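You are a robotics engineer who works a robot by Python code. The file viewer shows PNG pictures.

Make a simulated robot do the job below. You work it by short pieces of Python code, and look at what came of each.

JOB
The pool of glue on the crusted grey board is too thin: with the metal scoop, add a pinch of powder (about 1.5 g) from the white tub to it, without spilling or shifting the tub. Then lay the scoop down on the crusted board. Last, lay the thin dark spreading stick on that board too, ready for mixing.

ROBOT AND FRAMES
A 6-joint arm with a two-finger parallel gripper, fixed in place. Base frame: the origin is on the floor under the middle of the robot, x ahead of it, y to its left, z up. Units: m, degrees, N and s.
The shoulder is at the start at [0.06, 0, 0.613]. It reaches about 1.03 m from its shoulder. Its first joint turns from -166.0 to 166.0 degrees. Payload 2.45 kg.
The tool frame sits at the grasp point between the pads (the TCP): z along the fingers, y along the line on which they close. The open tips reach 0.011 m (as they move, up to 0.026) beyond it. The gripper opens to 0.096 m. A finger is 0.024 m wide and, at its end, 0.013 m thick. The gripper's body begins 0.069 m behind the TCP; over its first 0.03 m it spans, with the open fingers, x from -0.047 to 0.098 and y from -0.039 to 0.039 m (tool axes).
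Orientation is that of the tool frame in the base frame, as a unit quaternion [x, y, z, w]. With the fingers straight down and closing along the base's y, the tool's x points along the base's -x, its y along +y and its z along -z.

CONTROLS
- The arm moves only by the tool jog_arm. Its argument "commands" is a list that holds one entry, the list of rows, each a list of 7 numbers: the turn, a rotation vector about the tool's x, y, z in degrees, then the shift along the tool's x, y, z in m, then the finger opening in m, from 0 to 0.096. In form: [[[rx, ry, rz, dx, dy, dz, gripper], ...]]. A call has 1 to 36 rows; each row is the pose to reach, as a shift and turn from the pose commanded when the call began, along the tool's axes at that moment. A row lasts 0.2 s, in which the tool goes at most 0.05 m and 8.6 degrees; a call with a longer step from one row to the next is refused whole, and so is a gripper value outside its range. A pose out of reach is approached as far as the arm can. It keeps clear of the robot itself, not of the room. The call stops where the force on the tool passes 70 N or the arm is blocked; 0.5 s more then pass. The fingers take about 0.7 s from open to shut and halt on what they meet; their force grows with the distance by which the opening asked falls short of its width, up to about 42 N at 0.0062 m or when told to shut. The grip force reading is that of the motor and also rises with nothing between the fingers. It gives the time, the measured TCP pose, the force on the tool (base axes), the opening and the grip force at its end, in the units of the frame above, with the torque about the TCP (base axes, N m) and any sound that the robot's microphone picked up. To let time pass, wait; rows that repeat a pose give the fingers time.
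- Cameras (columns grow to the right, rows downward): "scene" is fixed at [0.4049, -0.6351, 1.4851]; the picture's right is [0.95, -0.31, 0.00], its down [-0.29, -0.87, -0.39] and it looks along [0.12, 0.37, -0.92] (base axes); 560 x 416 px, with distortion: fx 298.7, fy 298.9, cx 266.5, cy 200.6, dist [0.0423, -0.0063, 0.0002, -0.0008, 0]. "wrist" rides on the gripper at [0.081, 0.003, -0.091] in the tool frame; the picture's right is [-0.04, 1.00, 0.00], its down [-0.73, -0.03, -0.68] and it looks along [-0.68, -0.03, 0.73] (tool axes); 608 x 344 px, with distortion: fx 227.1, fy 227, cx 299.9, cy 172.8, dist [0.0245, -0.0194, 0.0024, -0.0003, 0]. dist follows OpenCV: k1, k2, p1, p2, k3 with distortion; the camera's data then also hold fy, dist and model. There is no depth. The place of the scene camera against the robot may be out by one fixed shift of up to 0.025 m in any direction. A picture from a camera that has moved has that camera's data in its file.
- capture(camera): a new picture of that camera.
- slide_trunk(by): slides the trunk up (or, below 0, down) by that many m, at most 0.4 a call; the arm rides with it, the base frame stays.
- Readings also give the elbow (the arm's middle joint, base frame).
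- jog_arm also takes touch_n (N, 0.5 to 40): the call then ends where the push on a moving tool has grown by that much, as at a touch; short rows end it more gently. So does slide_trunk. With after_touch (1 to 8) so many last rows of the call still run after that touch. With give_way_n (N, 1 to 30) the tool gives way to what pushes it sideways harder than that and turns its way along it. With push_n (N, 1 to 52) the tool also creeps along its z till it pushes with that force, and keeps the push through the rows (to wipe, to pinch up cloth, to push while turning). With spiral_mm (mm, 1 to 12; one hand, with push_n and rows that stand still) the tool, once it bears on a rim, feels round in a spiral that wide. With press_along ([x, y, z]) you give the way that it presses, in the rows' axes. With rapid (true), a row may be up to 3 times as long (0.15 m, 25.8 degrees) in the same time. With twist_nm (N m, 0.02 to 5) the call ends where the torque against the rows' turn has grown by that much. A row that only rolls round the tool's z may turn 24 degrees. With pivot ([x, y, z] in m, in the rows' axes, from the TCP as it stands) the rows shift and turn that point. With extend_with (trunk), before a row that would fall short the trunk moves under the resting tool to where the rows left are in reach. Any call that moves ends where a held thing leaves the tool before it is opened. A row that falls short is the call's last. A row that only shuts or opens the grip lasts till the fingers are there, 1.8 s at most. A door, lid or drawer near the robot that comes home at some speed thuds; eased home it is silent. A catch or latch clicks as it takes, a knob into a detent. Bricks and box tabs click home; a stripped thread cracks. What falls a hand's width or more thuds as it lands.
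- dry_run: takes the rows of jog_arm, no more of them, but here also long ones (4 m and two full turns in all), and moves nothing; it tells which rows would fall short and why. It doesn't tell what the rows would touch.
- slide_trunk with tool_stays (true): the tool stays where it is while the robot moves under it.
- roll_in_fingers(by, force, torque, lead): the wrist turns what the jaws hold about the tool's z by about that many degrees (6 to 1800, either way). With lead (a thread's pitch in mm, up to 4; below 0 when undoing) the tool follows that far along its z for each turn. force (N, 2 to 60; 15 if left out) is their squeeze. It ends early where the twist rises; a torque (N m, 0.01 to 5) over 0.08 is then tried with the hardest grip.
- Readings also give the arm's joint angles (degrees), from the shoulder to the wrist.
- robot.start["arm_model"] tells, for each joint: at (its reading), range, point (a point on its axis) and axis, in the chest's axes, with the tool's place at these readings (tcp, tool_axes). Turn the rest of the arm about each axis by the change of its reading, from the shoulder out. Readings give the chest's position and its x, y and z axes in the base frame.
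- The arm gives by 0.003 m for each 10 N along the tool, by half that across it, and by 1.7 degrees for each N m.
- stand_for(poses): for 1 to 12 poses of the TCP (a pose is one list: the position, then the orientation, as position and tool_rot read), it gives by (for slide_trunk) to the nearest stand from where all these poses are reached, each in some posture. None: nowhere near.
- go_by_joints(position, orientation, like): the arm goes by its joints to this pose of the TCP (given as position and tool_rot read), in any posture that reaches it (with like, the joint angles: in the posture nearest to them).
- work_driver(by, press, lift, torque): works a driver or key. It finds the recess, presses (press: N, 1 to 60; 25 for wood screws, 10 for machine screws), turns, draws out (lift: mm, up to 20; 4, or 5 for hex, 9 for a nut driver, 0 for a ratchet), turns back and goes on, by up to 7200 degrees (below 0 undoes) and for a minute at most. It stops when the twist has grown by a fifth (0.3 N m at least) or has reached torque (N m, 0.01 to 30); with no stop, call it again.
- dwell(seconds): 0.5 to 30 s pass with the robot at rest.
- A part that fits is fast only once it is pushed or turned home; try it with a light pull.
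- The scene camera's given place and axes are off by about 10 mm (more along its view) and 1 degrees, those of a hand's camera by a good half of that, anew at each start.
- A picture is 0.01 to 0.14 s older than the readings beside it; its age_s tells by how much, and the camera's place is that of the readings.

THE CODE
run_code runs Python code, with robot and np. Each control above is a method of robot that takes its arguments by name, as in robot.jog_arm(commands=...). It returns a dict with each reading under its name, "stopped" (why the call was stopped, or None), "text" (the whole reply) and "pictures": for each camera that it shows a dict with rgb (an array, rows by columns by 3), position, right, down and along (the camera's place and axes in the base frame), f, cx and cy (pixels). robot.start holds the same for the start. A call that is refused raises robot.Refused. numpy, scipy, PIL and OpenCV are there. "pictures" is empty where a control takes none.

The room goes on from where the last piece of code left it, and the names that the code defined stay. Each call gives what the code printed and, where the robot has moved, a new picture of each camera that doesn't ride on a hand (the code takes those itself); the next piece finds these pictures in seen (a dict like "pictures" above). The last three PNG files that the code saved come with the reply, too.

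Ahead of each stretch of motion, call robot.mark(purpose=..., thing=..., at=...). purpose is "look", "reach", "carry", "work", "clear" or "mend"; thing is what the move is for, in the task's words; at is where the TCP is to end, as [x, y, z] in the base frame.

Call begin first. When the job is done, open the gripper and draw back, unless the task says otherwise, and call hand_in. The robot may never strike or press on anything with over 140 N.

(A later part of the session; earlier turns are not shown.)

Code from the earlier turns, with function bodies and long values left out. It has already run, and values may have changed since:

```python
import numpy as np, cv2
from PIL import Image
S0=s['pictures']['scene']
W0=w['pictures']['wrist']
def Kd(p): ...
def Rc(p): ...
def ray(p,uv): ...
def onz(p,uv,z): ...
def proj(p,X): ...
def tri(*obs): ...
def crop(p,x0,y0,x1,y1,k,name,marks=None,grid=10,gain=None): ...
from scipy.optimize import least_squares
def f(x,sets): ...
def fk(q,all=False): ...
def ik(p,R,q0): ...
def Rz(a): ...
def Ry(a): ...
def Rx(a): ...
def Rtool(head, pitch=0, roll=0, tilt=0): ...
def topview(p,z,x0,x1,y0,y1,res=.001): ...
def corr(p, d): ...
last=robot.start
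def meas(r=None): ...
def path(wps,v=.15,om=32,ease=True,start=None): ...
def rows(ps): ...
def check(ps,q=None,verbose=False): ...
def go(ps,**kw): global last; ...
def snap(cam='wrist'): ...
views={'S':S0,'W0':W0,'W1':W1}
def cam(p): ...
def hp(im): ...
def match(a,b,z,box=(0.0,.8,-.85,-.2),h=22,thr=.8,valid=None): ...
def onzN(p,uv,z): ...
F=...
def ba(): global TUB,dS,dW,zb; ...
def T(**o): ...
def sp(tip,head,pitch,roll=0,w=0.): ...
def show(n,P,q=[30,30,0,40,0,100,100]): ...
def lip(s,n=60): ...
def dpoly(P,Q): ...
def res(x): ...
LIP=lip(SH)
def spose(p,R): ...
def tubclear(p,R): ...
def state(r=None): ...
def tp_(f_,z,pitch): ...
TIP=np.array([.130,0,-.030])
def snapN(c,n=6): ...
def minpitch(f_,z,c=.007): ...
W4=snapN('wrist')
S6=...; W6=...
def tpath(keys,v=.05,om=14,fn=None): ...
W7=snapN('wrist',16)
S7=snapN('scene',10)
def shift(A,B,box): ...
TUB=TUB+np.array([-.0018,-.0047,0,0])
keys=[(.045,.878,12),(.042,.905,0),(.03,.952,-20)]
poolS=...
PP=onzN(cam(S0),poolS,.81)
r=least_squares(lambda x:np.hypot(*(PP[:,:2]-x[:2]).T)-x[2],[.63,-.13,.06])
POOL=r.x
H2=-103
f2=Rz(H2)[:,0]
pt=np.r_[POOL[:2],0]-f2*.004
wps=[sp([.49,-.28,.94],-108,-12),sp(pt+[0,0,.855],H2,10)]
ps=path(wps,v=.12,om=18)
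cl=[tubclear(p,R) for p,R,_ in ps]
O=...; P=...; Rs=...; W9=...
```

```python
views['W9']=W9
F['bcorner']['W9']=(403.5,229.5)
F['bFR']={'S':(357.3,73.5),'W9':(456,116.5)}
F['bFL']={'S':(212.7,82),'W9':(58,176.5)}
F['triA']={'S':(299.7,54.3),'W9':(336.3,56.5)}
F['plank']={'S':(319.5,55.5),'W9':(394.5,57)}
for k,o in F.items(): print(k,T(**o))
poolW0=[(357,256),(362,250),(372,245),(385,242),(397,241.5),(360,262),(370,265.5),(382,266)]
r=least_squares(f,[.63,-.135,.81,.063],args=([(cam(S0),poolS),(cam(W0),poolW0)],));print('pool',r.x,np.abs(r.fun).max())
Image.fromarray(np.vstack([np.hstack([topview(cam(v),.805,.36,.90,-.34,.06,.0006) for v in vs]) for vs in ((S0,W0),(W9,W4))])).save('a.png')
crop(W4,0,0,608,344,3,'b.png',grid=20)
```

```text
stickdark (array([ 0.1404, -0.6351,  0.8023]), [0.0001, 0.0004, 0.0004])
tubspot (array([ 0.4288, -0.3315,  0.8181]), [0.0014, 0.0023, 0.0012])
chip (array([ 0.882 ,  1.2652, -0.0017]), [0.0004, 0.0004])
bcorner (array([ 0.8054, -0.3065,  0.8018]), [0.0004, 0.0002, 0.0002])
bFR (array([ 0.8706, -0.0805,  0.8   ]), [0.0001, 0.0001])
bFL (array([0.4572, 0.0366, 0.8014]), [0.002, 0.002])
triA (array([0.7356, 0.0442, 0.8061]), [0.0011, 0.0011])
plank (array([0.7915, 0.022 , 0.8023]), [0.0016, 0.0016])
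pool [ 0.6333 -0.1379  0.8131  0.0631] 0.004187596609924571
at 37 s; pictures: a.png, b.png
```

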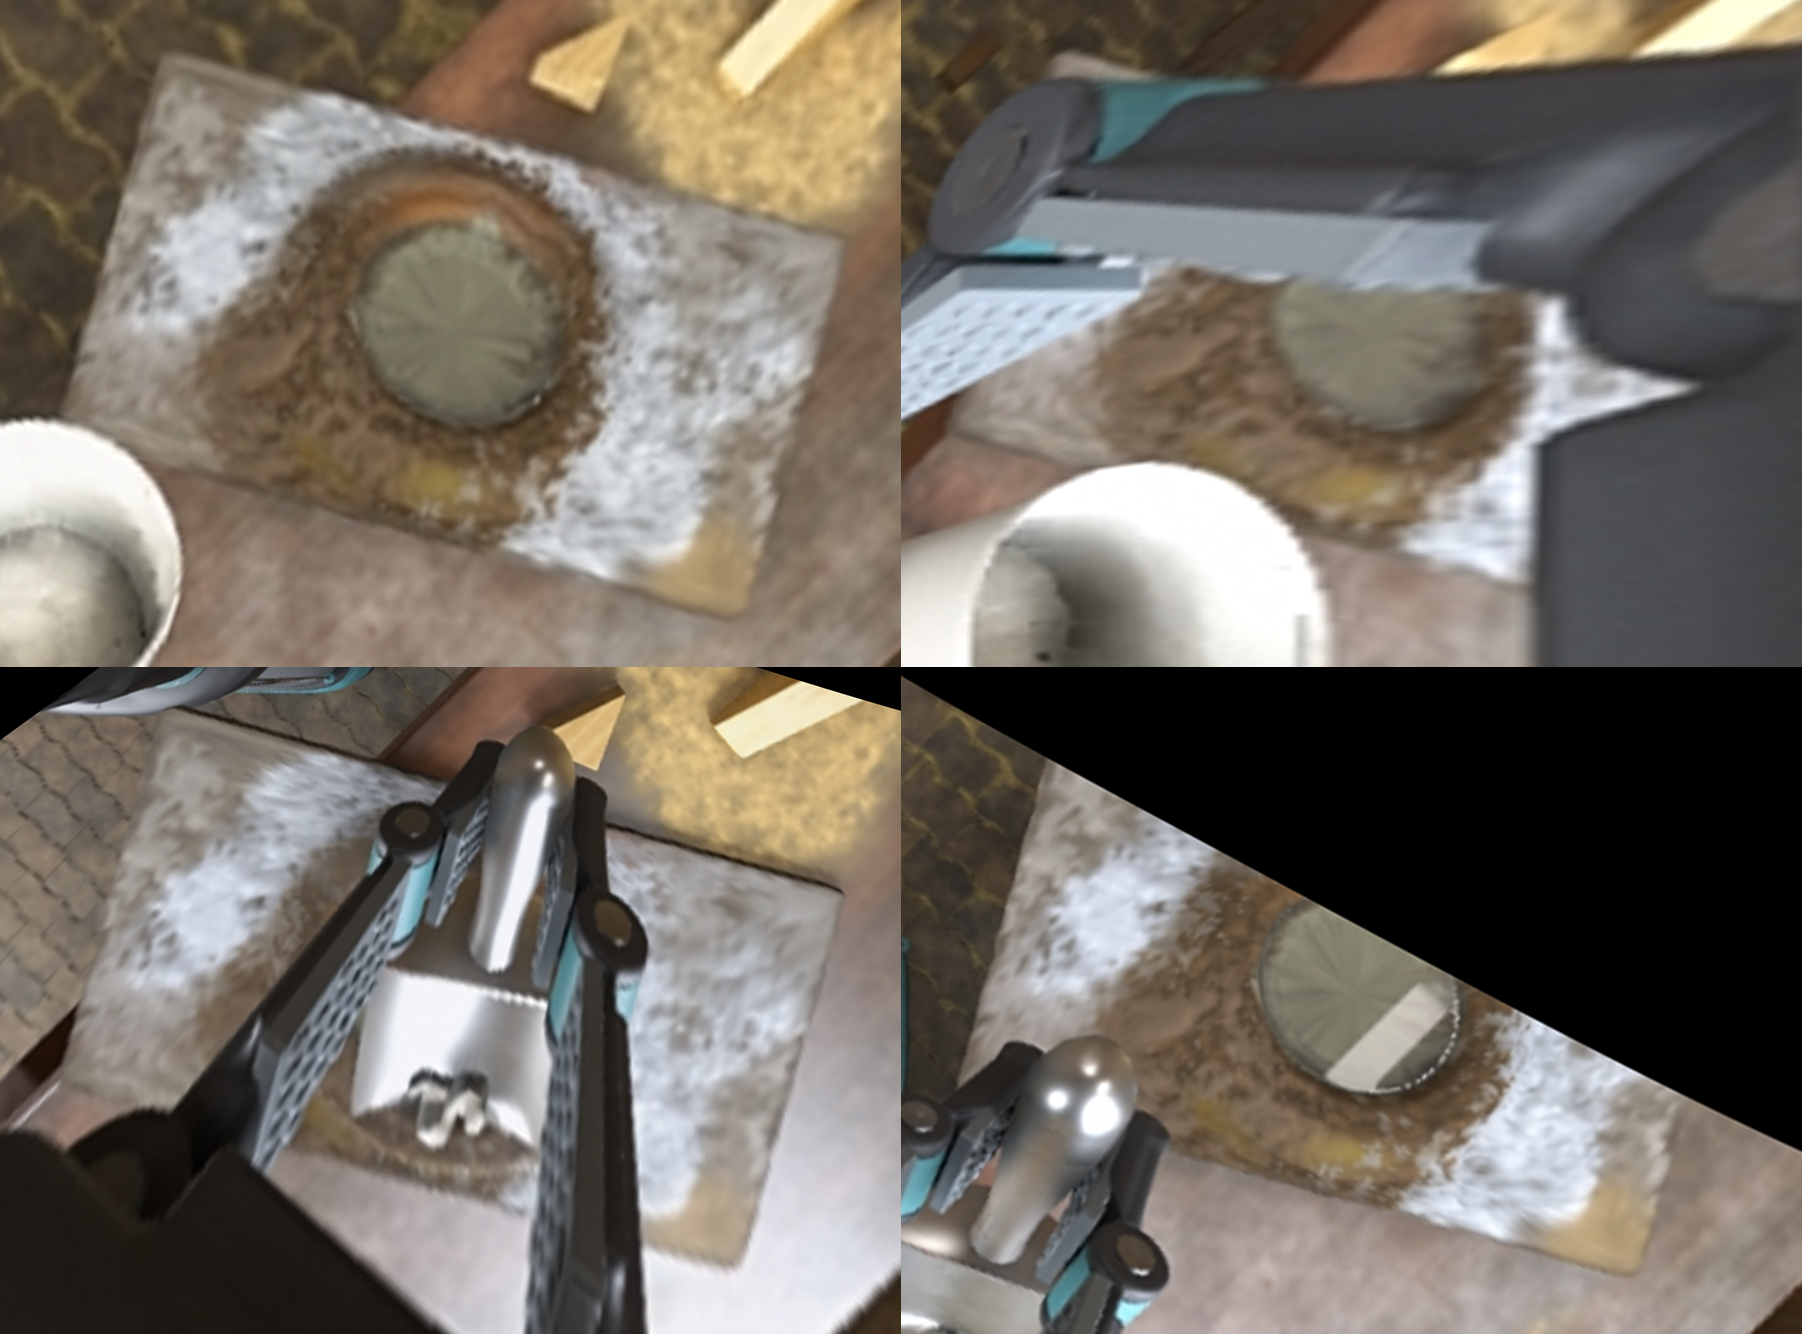

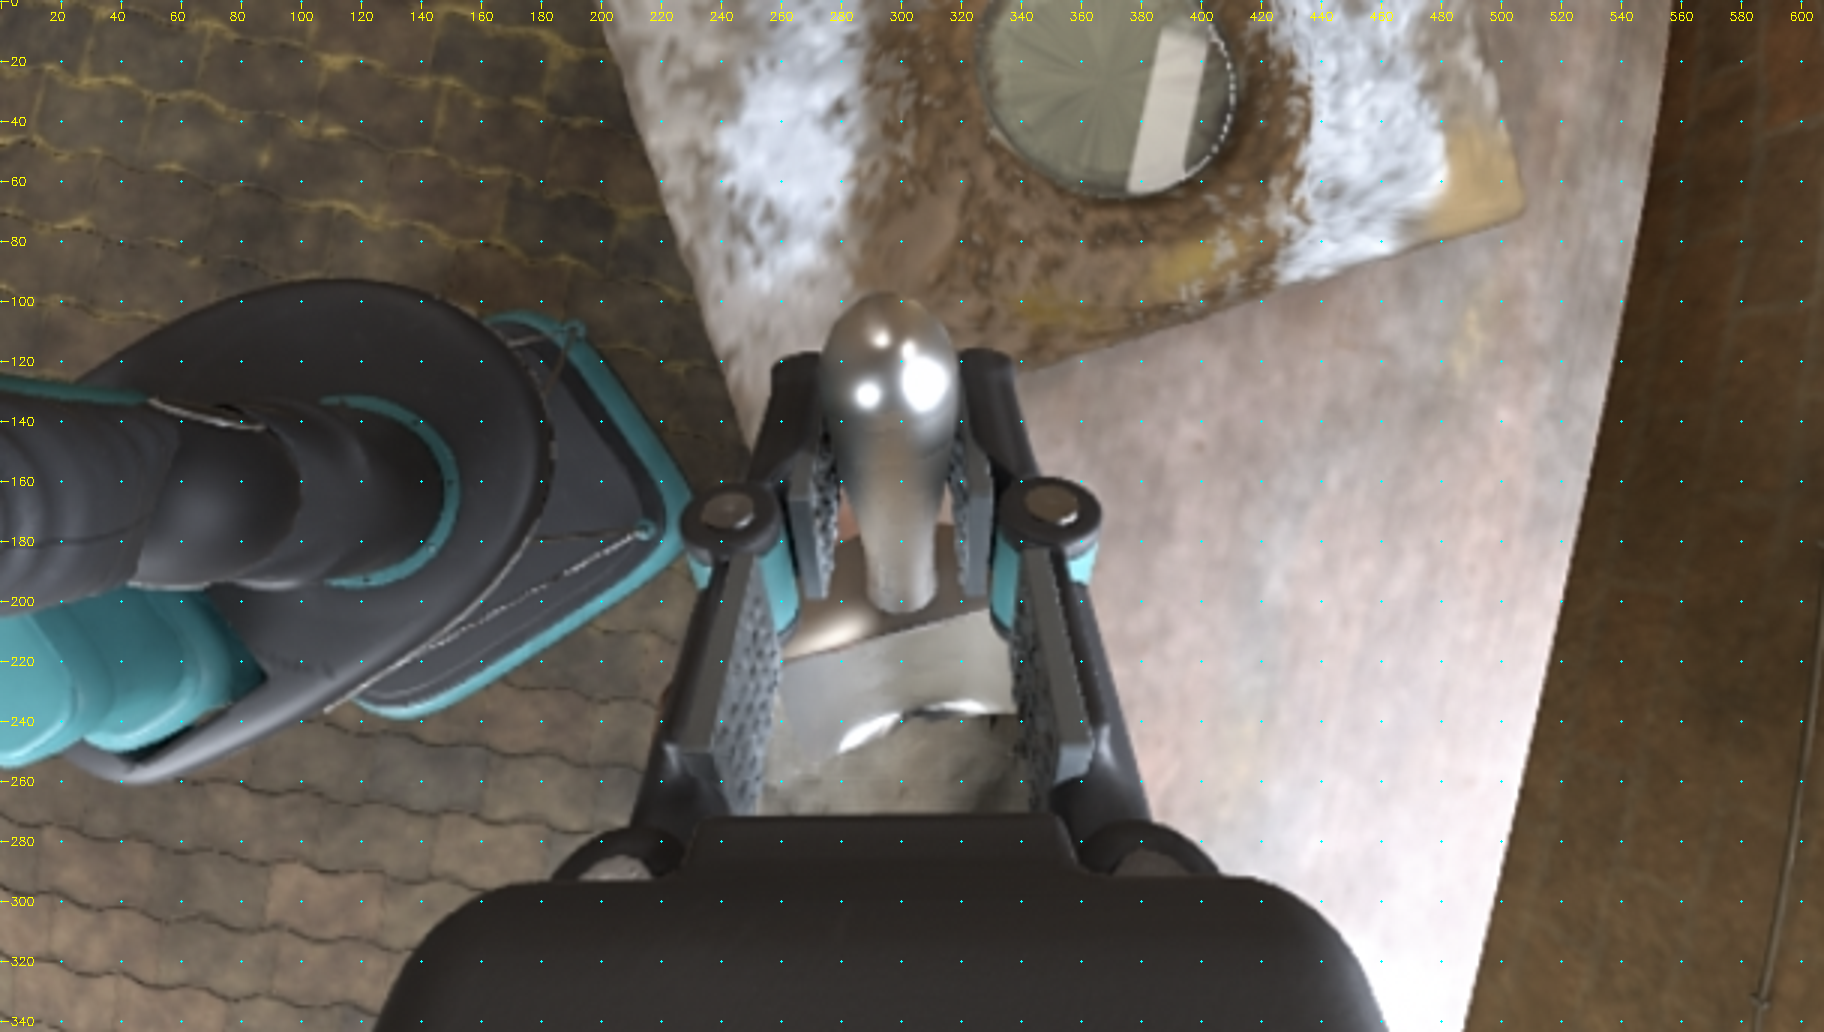

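```python
def pp_(z,pitch): return sp(pt+[0,0,z],H2,pitch)
ps=tpath([(.855,10),(.842,30),(.838,62)],om=20,fn=pp_);ps+=[ps[-1]]*2;check(ps)
robot.mark(purpose='work',thing='pour the pinch of powder into the pool of glue',at=[float(a) for a in ps[-1][0]])
go(ps);state()
W10=snapN('wrist',3);S10=snapN('scene',2)
crop(W10,245,190,355,275,11,'a.png');crop(S10,240,50,340,150,10,'b.png');crop(W10,0,0,608,344,2,'c.png',grid=40)
```

```text
18 rows; err 0.0000 margin 17.7 [ 25.  23.   0.  48.  55.  97. 100.]
time_s: 40.6
position: [0.6452, -0.072, 1.0148]
tool_rot: [0.736, 0.501, 0.407, -0.203]
force: [0.4, -0.5, -0.1]
mean force: [0.14, -0.06, -1.11]
moment: [0.01, 0.01, 0.04]
width: 0.0218
gripper_force: 41.6
joint angles: [24.8, 22.8, 0.0, 48.0, 54.6, 97.7, 100.4]
elbow: [0.2397, -0.0825, 0.9812]
joints allow a turn about the tool's z of: [70.0, -270.0]
trunk travel left (down, up): [-0.148, 0.002]
chest position: [-0.0005, -0.0002, 0.6119]
chest axes: [[1.0, 0.0, -0.0001], [0.0, 1.0, 0.0], [0.0001, 0.0, 1.0]]
err [-0.0009 -0.0008 -0.0004] [-0.1579  0.0774  0.1144]
tip [ 0.6342 -0.1332  0.8378] head,pitch,roll [-102.9605   61.8287   -0.0849] clear 0.22145539419500535
at 41 s; pictures: scene, a.png, b.png, c.png
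```

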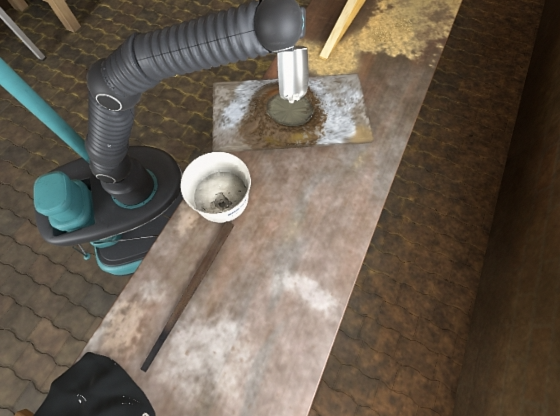

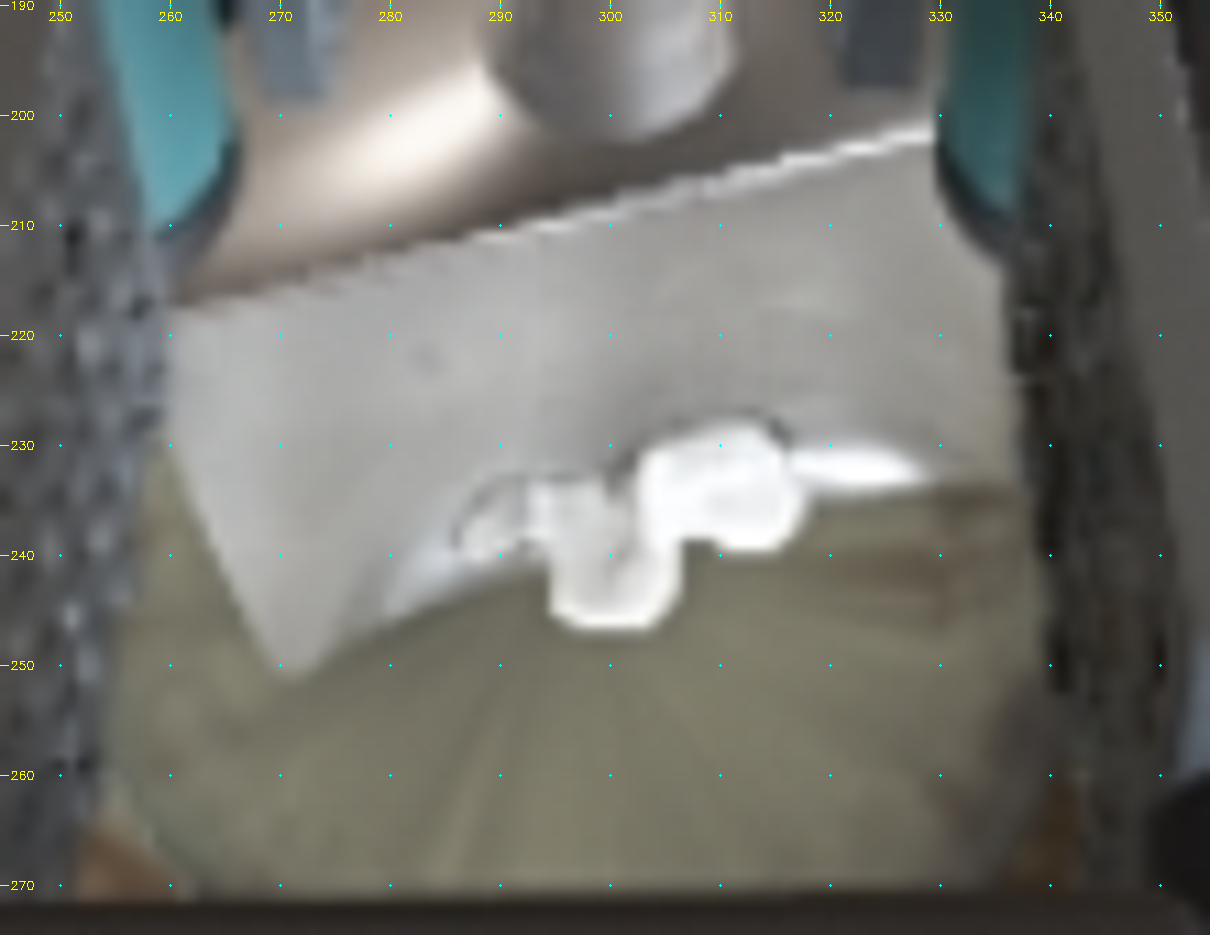

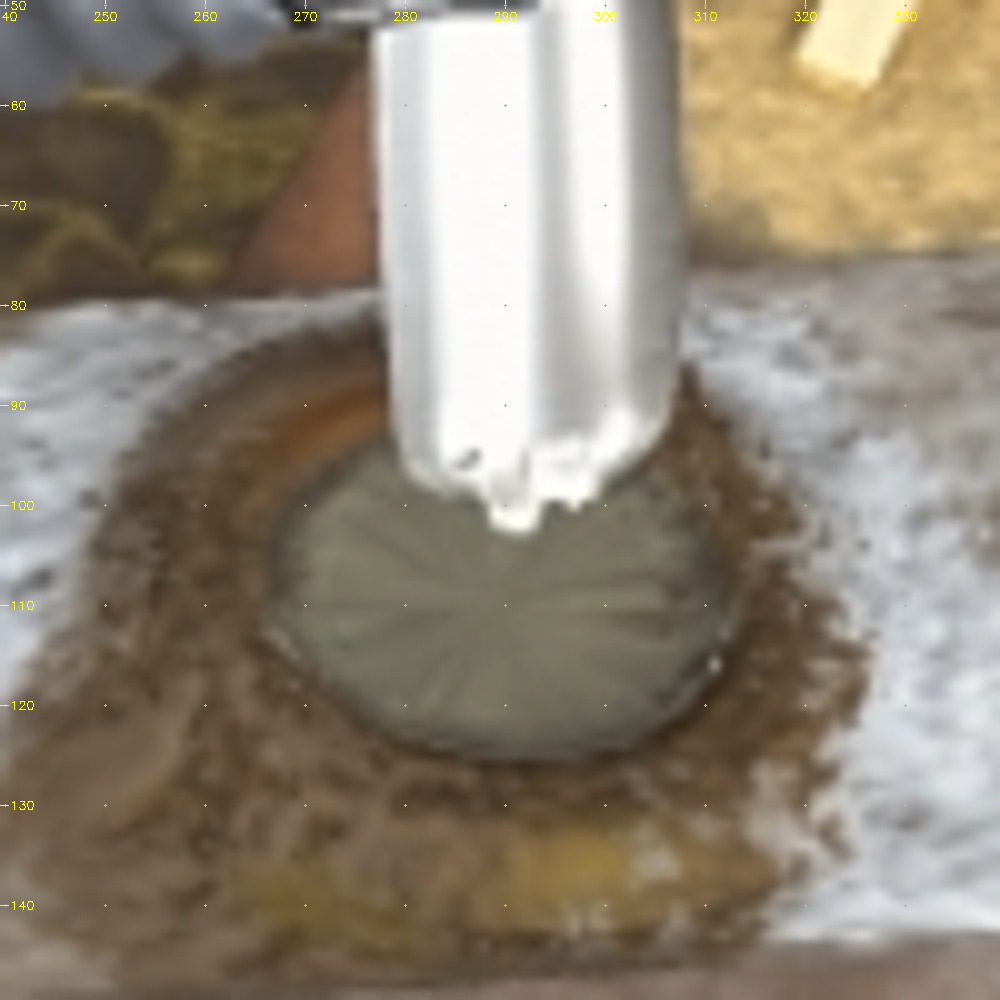

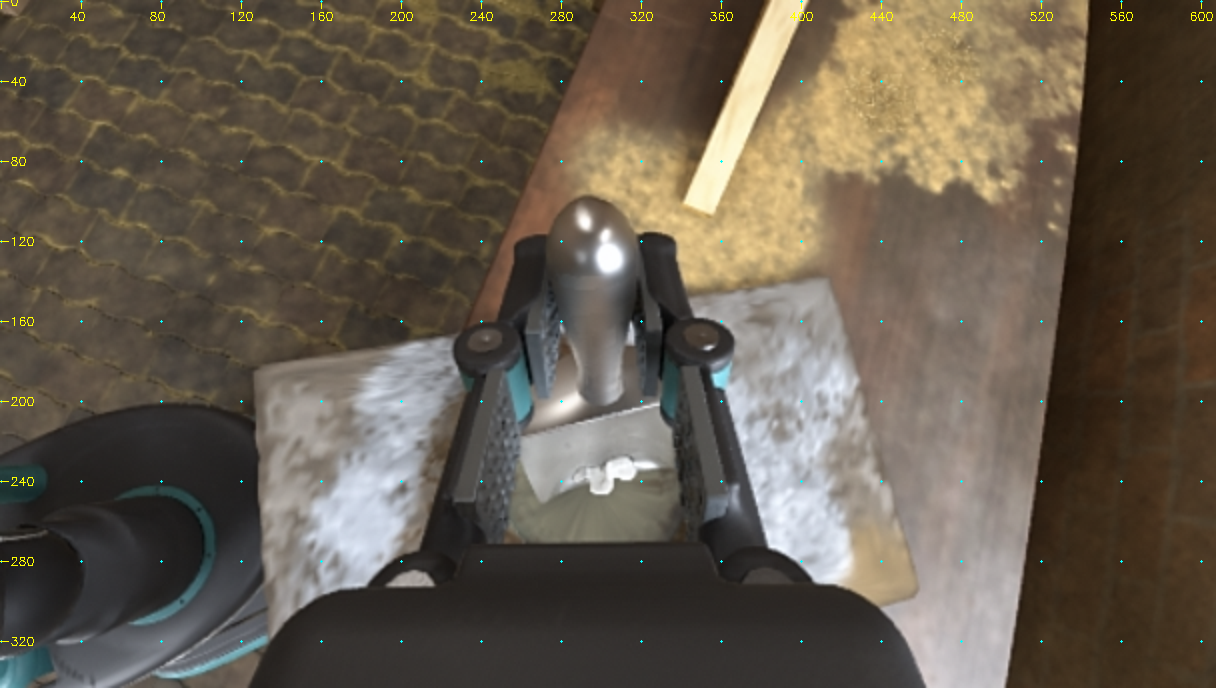

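```python
for pi in (80,90,100,110,120):
    P=pp_(.838,pi);q,e,m=ik(P[0],P[1],last['joint angles']);print(pi,q.round(0),round(e,4),round(m,1),fk(q,True)[2][2],fk(q,True)[2][4])
ps=tpath([(.838,62),(.836,88)],om=20,fn=pp_);ps+=[ps[-1]]*2;check(ps)
go(ps);state()
W11=snapN('wrist',2);S11=snapN('scene',1)
crop(W11,245,190,355,275,11,'a.png');crop(S11,240,50,340,150,10,'b.png')
```

```text
80 [ 33.  24.   0.  54.  73. 100.  97.] 0.0 15.2 [ 0.2302 -0.1132  0.9762] [ 0.537  -0.3161  1.0935]
90 [ 37.  25.   0.  59.  82. 102.  95.] 0.0 13.3 [ 0.2275 -0.1282  0.9725] [ 0.5276 -0.3567  1.0548]
100 [ 40.  26.   0.  64.  91. 104.  93.] 0.0 11.0 [ 0.227  -0.1421  0.9675] [ 0.5199 -0.3901  1.0094]
110 [ 42.  28.   0.  68.  99. 107.  91.] 0.0 8.2 [ 0.229  -0.1551  0.9611] [ 0.5141 -0.4153  0.9588]
120 [ 44.  30.   0.  73. 107. 110.  90.] 0.0 5.1 [ 0.2336 -0.1669  0.9533] [ 0.5103 -0.4315  0.9045]
11 rows; err 0.0000 margin 13.8 [ 37.  25.   0.  58.  81. 101.  95.]
time_s: 43.1
position: [0.628, -0.1537, 1.022]
tool_rot: [0.652, 0.408, 0.544, -0.334]
force: [0.1, 0.1, -0.8]
mean force: [0.3, -0.04, -1.34]
moment: [-0.07, 0.02, 0.01]
width: 0.0218
gripper_force: 41.3
joint angles: [36.5, 24.6, 0.0, 58.2, 80.5, 101.1, 94.9]
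elbow: [0.2301, -0.1233, 0.9744]
joints allow a turn about the tool's z of: [70.0, -260.0]
trunk travel left (down, up): [-0.148, 0.002]
chest position: [-0.0005, -0.0003, 0.6119]
chest axes: [[1.0, 0.0, -0.0001], [0.0, 1.0, 0.0001], [0.0001, -0.0001, 1.0]]
err [ 0.0007 -0.0008 -0.0003] [-0.0569  0.0515  0.0313]
tip [ 0.6358 -0.1328  0.8357] head,pitch,roll [-104.0042   87.9327   -1.0362] clear 0.2028384454741857
at 43 s; pictures: scene, a.png, b.png
```

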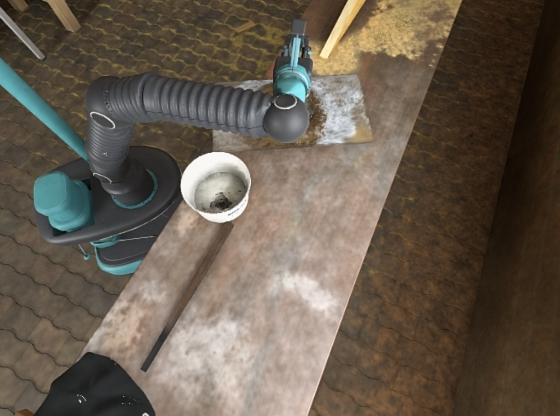

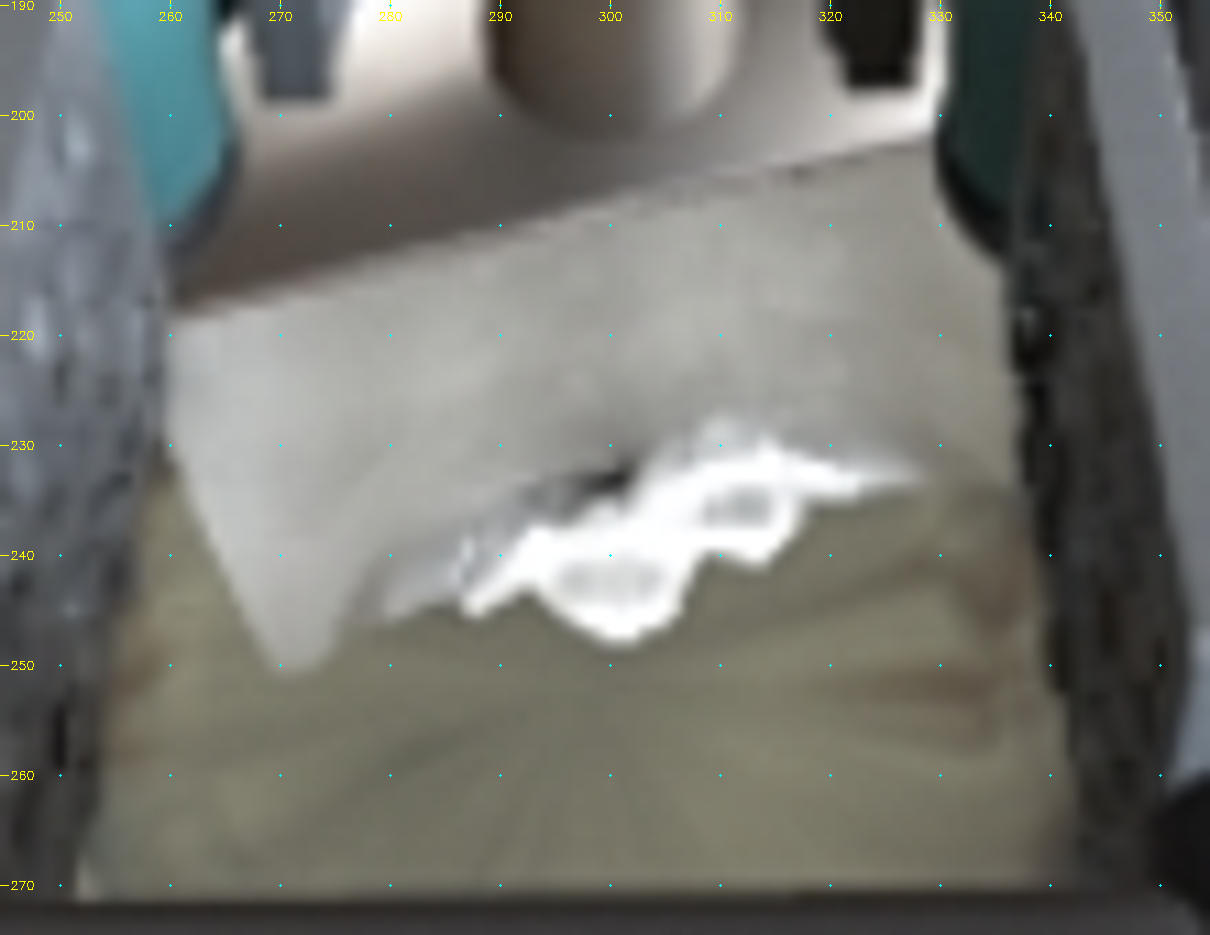

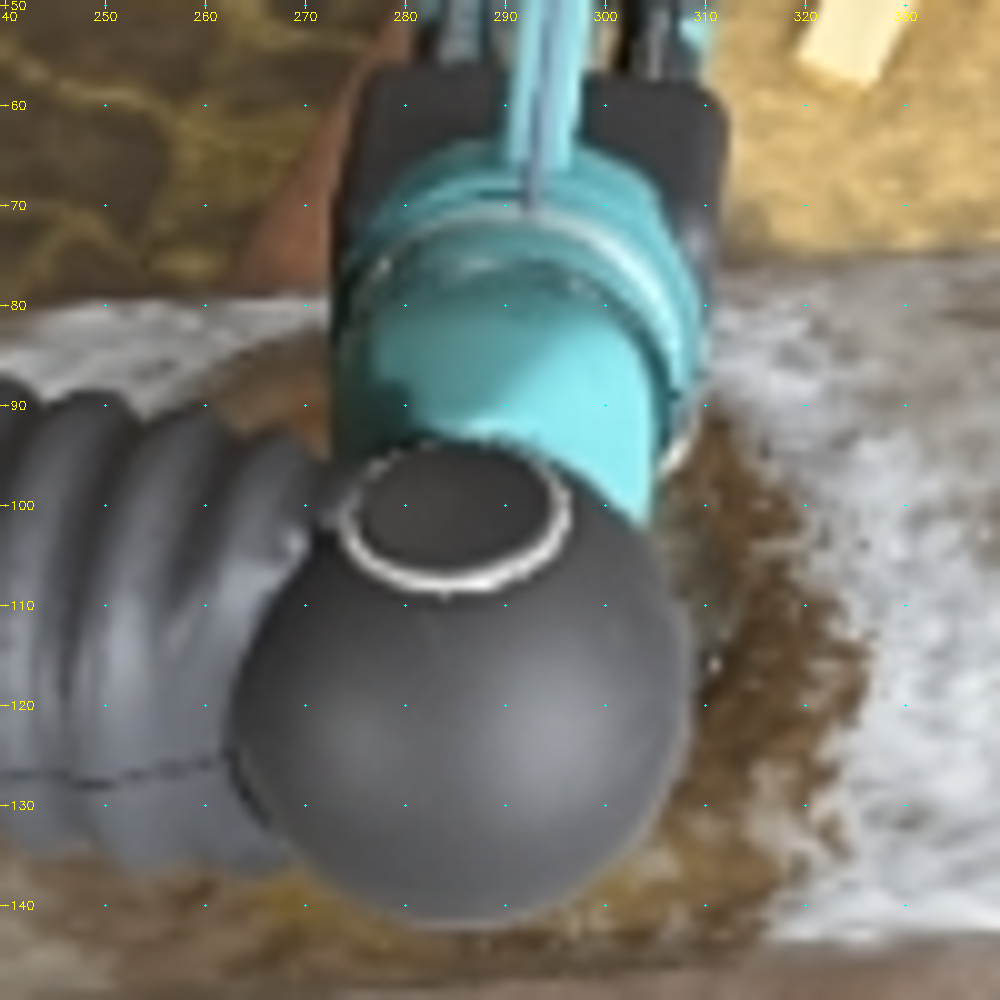

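```python
ps=tpath([(.836,88),(.842,106)],om=20,fn=pp_);ps+=[ps[-1]]*2;check(ps)
go(ps)
W12=snapN('wrist',2);S12=snapN('scene',1)
crop(W12,245,190,355,275,11,'a.png');crop(S12,240,50,340,150,10,'b.png')
```

```text
9 rows; err 0.0000 margin 9.4 [ 42.  27.   0.  66.  96. 106.  92.]
time_s: 45.0
position: [0.6143, -0.2091, 1.0108]
tool_rot: [0.573, 0.333, 0.623, -0.416]
force: [0.3, 0.3, -1.0]
mean force: [-0.14, 0.2, -1.18]
moment: [-0.07, 0.02, 0.03]
width: 0.0218
gripper_force: 41.7
joint angles: [41.6, 27.4, 0.0, 65.6, 96.5, 105.8, 92.5]
elbow: [0.2302, -0.1532, 0.9673]
joints allow a turn about the tool's z of: [80.0, -260.0]
trunk travel left (down, up): [-0.148, 0.002]
chest position: [-0.0005, -0.0003, 0.6119]
chest axes: [[1.0, 0.0, -0.0001], [0.0, 1.0, 0.0002], [0.0001, -0.0002, 1.0]]
err [-0.0003 -0.0011 -0.0015] [-0.0076 -0.0777  0.2053]
at 45 s; pictures: scene, a.png, b.png
```

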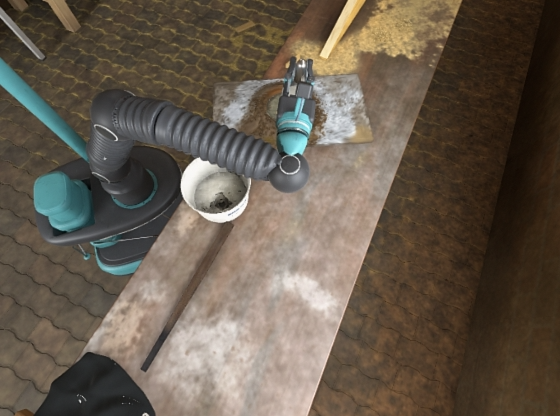

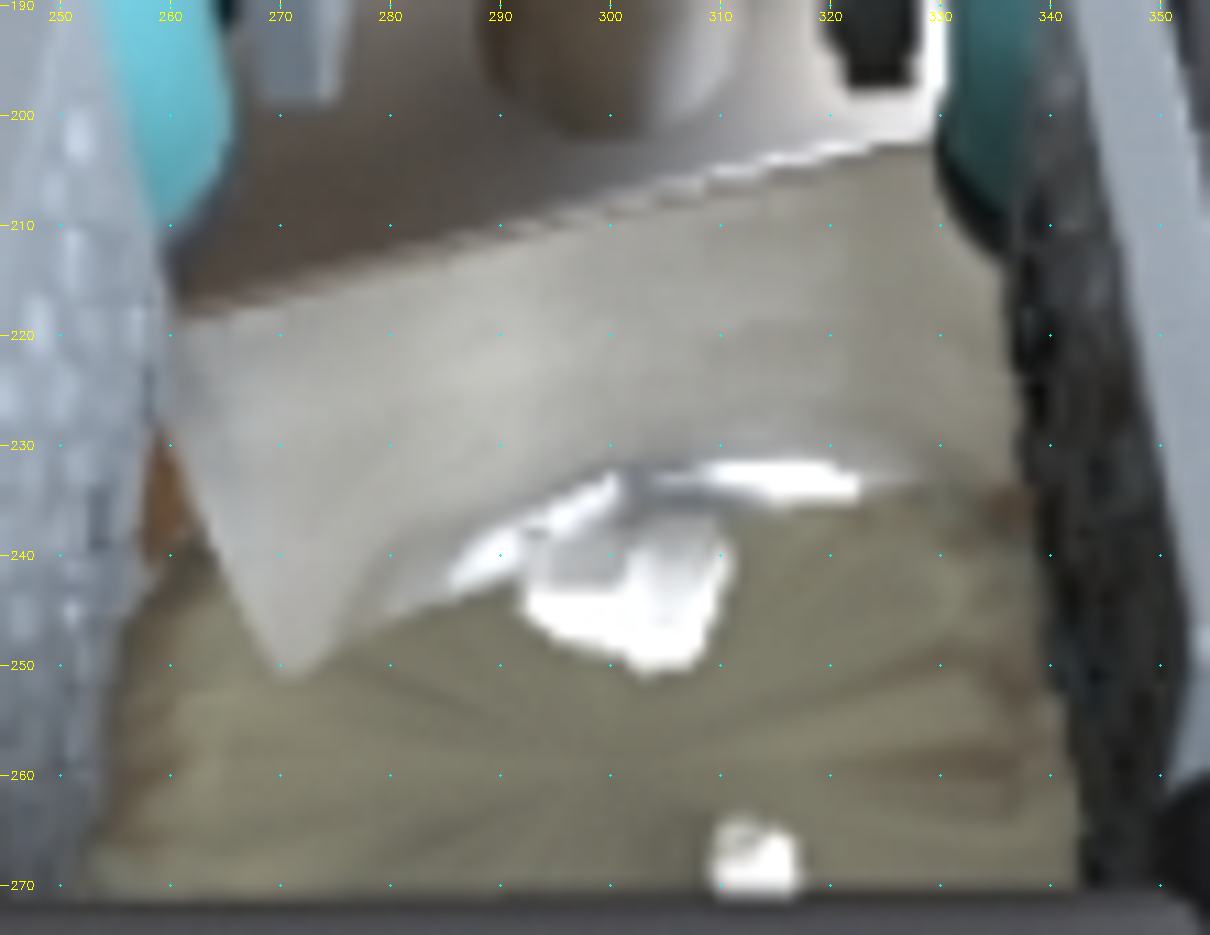

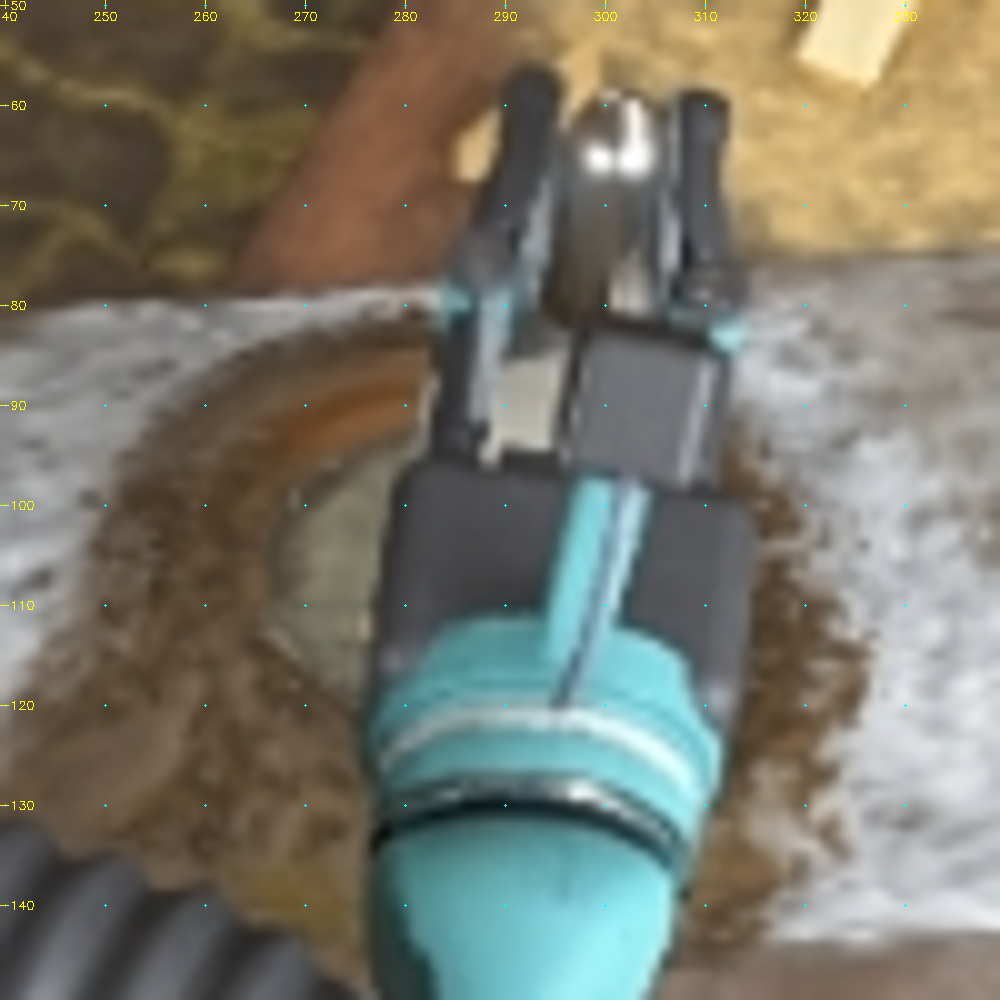

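```python
ps=tpath([(.842,106),(.852,85),(.868,55)],om=30,fn=pp_);check(ps)
robot.mark(purpose='carry',thing='emptied metal scoop',at=[float(a) for a in ps[-1][0]])
go(ps)
W13=snapN('wrist',2);S13=snapN('scene',2)
crop(W13,245,190,355,275,11,'a.png');crop(S13,255,75,325,135,16,'b.png',grid=5);crop(S13,170,40,390,230,6,'c.png')
```

```text
11 rows; err 0.0000 margin 9.8 [ 21.  27.   0.  35.  48. 102. 108.]
time_s: 47.7
position: [0.6525, -0.0518, 1.0366]
tool_rot: [0.752, 0.522, 0.366, -0.167]
force: [-0.2, 0.2, -1.3]
moment: [0.05, 0.0, 0.0]
width: 0.0218
gripper_force: 41.8
joint angles: [20.7, 27.6, 0.0, 32.9, 48.1, 102.7, 108.2]
elbow: [0.2735, -0.0827, 0.962]
joints allow a turn about the tool's z of: [60.0, -280.0]
trunk travel left (down, up): [-0.148, 0.002]
chest position: [-0.0005, -0.0002, 0.6119]
chest axes: [[1.0, 0.0, -0.0003], [0.0, 1.0, 0.0], [0.0003, 0.0, 1.0]]
err [ 0.0016 -0.0012  0.0002] [-0.0804  0.1736  0.2305]
at 48 s; pictures: scene, a.png, b.png, c.png
```

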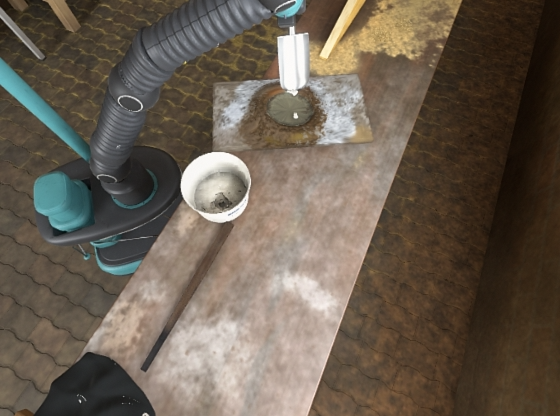

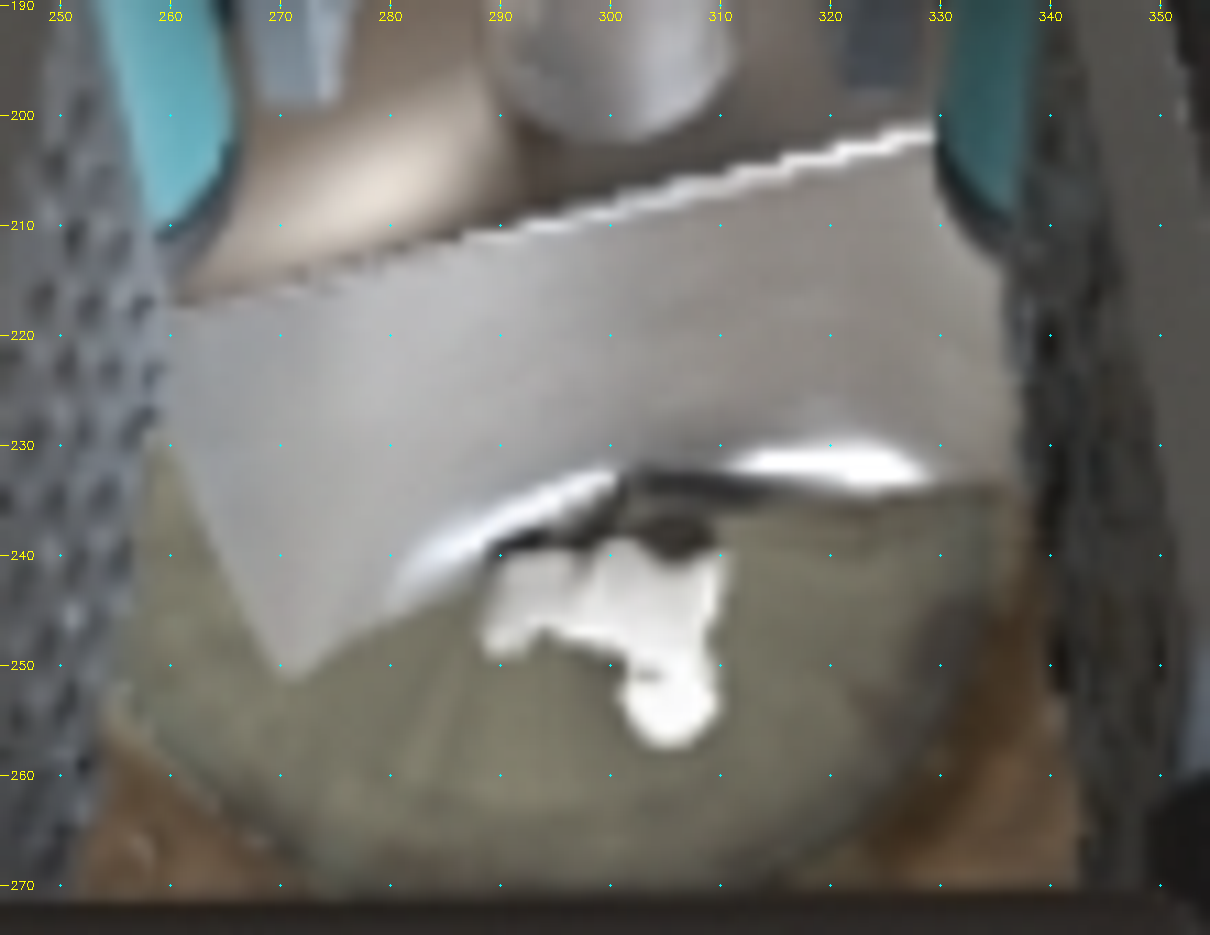

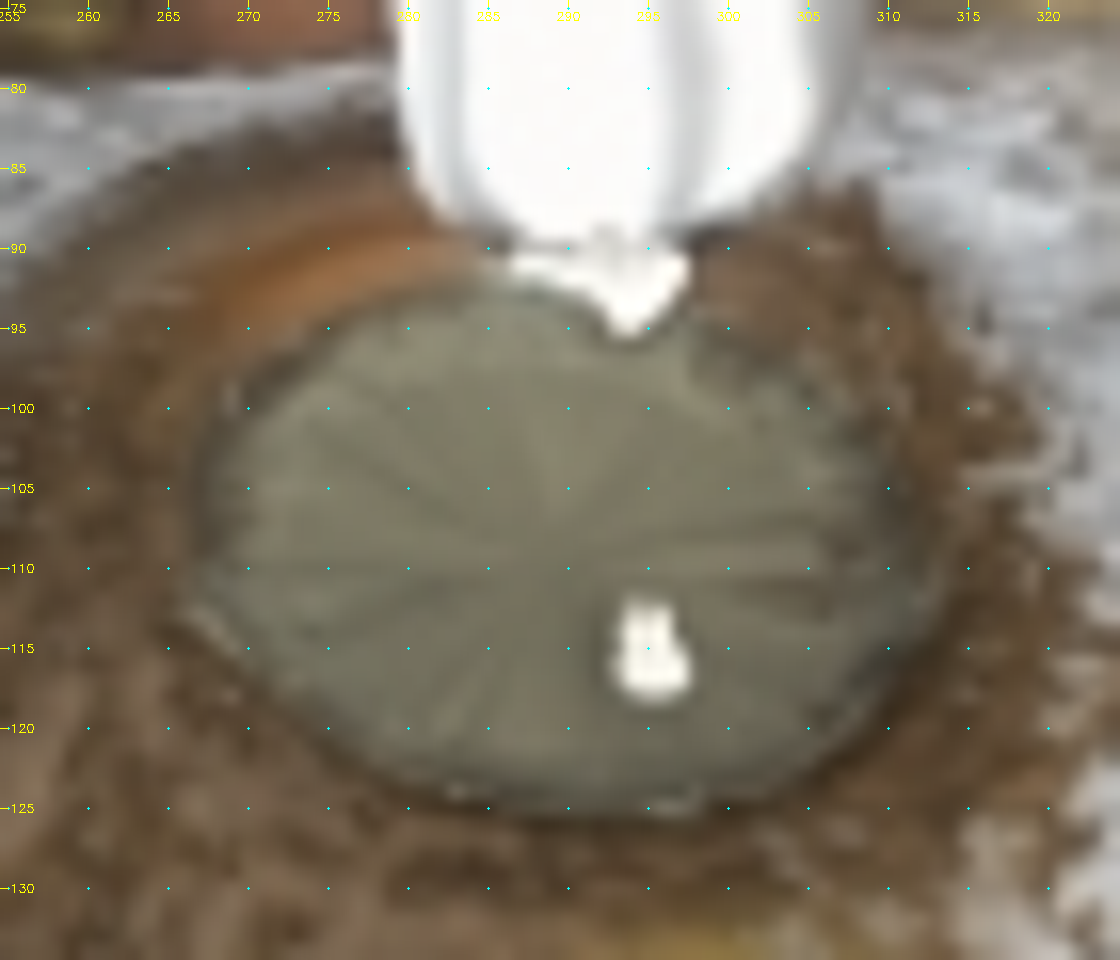

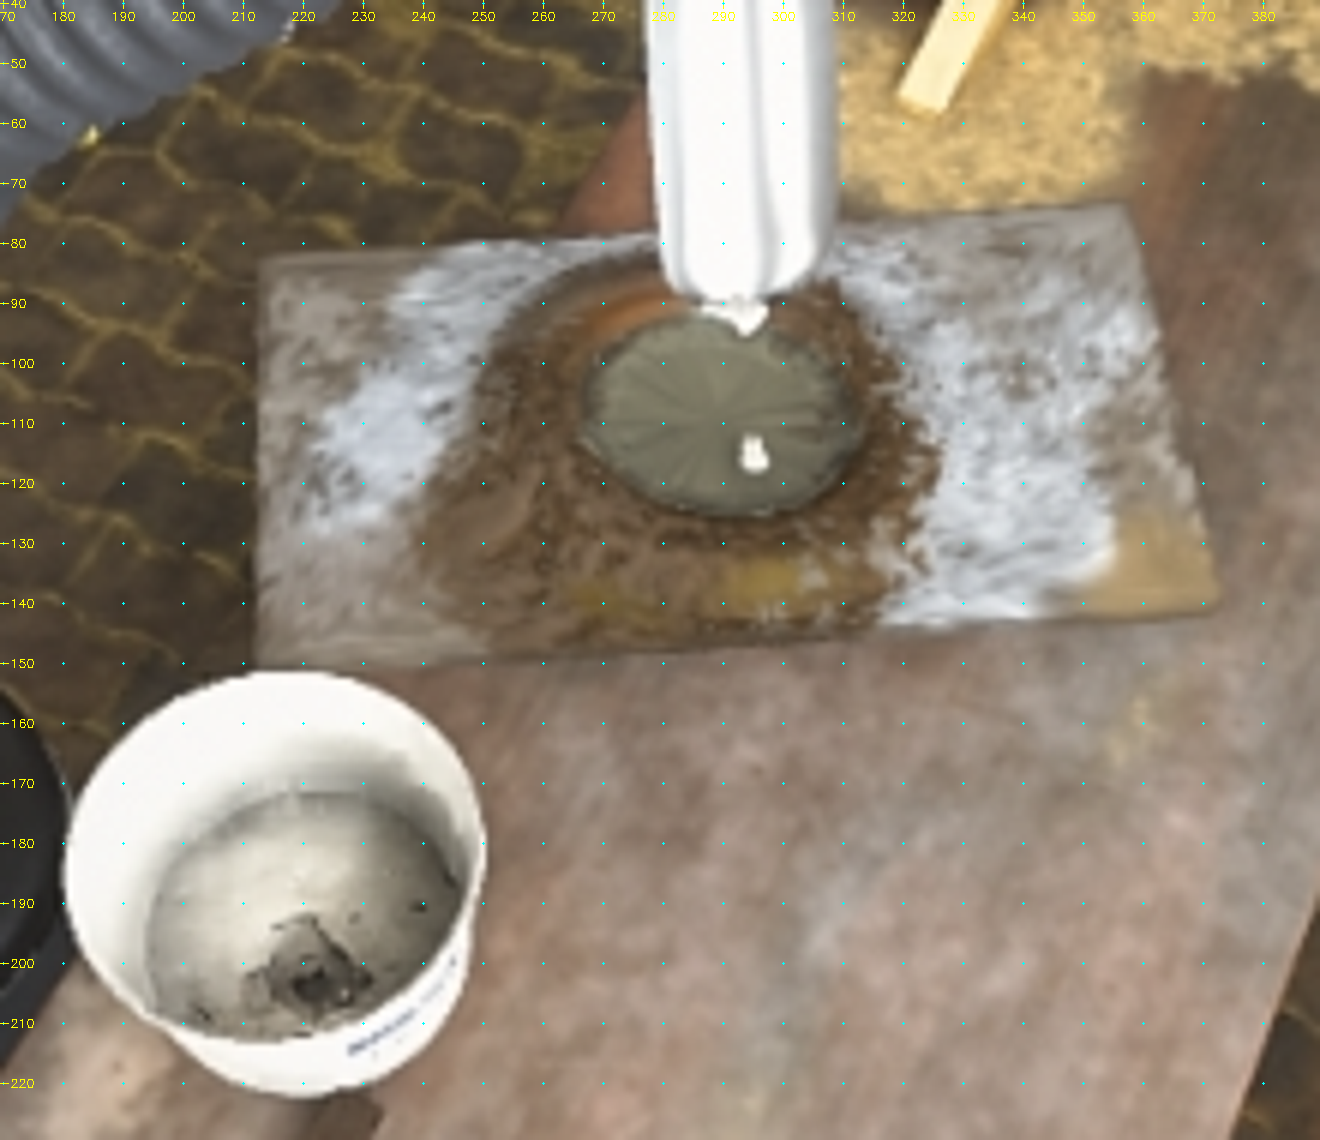

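```python
def inscoop(W,X):
    O,Rs=spose(W['tp'],W['tR']);return (X-O)@Rs
for n,W,a,b in (('clump13',W13,(303,244),(293.5,92)),('left13',W13,(289,246),(286.5,91)),('lip13',W13,(303,235.5),(293,89.5)),('clump10',W10,(300,243),(290.5,100.5)),('r10',W10,(312,235),(296.5,97)),('blob6',W6,(304,242.5),(216,200)),('piece',W13,(305.5,253),(295,115.5))):
    X,e=tri((cam(W),a),(cam(S0),b));print(n,X,e,inscoop(W,X))
print(tri((cam(W12),(313,268)),(cam(S0),(295,114.5))), tri((cam(W12),(298,258.5)),(cam(W11),(298.5,252)),(cam(S0),(289.5,110)),(cam(W4),(366,27))))
W14=snapN('wrist',2);S14=snapN('scene',1)
crop(W14,275,220,330,265,20,'a.png',grid=5)
```

```text
clump13 [ 0.6384 -0.138   0.8694] [0.0028, 0.0028] [ 0.1315  0.0027 -0.026 ]
left13 [ 0.6216 -0.1315  0.8728] [0.0026, 0.0026] [ 0.1272 -0.0152 -0.0263]
lip13 [ 0.6419 -0.1286  0.8677] [0.0018, 0.0018] [ 0.1272  0.004  -0.0352]
clump10 [ 0.6334 -0.1369  0.8391] [0.0019, 0.0019] [ 0.1306  0.     -0.0261]
r10 [ 0.6512 -0.1345  0.8428] [0.0021, 0.0021] [ 0.1243  0.0168 -0.0299]
blob6 [ 0.3694 -0.3701  0.8782] [0.0002, 0.0002] [ 0.1275  0.004  -0.0261]
piece [ 0.6362 -0.167   0.8114] [0.0026, 0.0026] [ 0.1955  0.0071 -0.0359]
(array([ 0.648 , -0.1401,  0.7821]), [0.0038, 0.0038]) (array([ 0.6315, -0.1335,  0.8031]), [0.006, 0.0005, 0.0053, 0.0014])
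at 48 s; pictures: a.png
```

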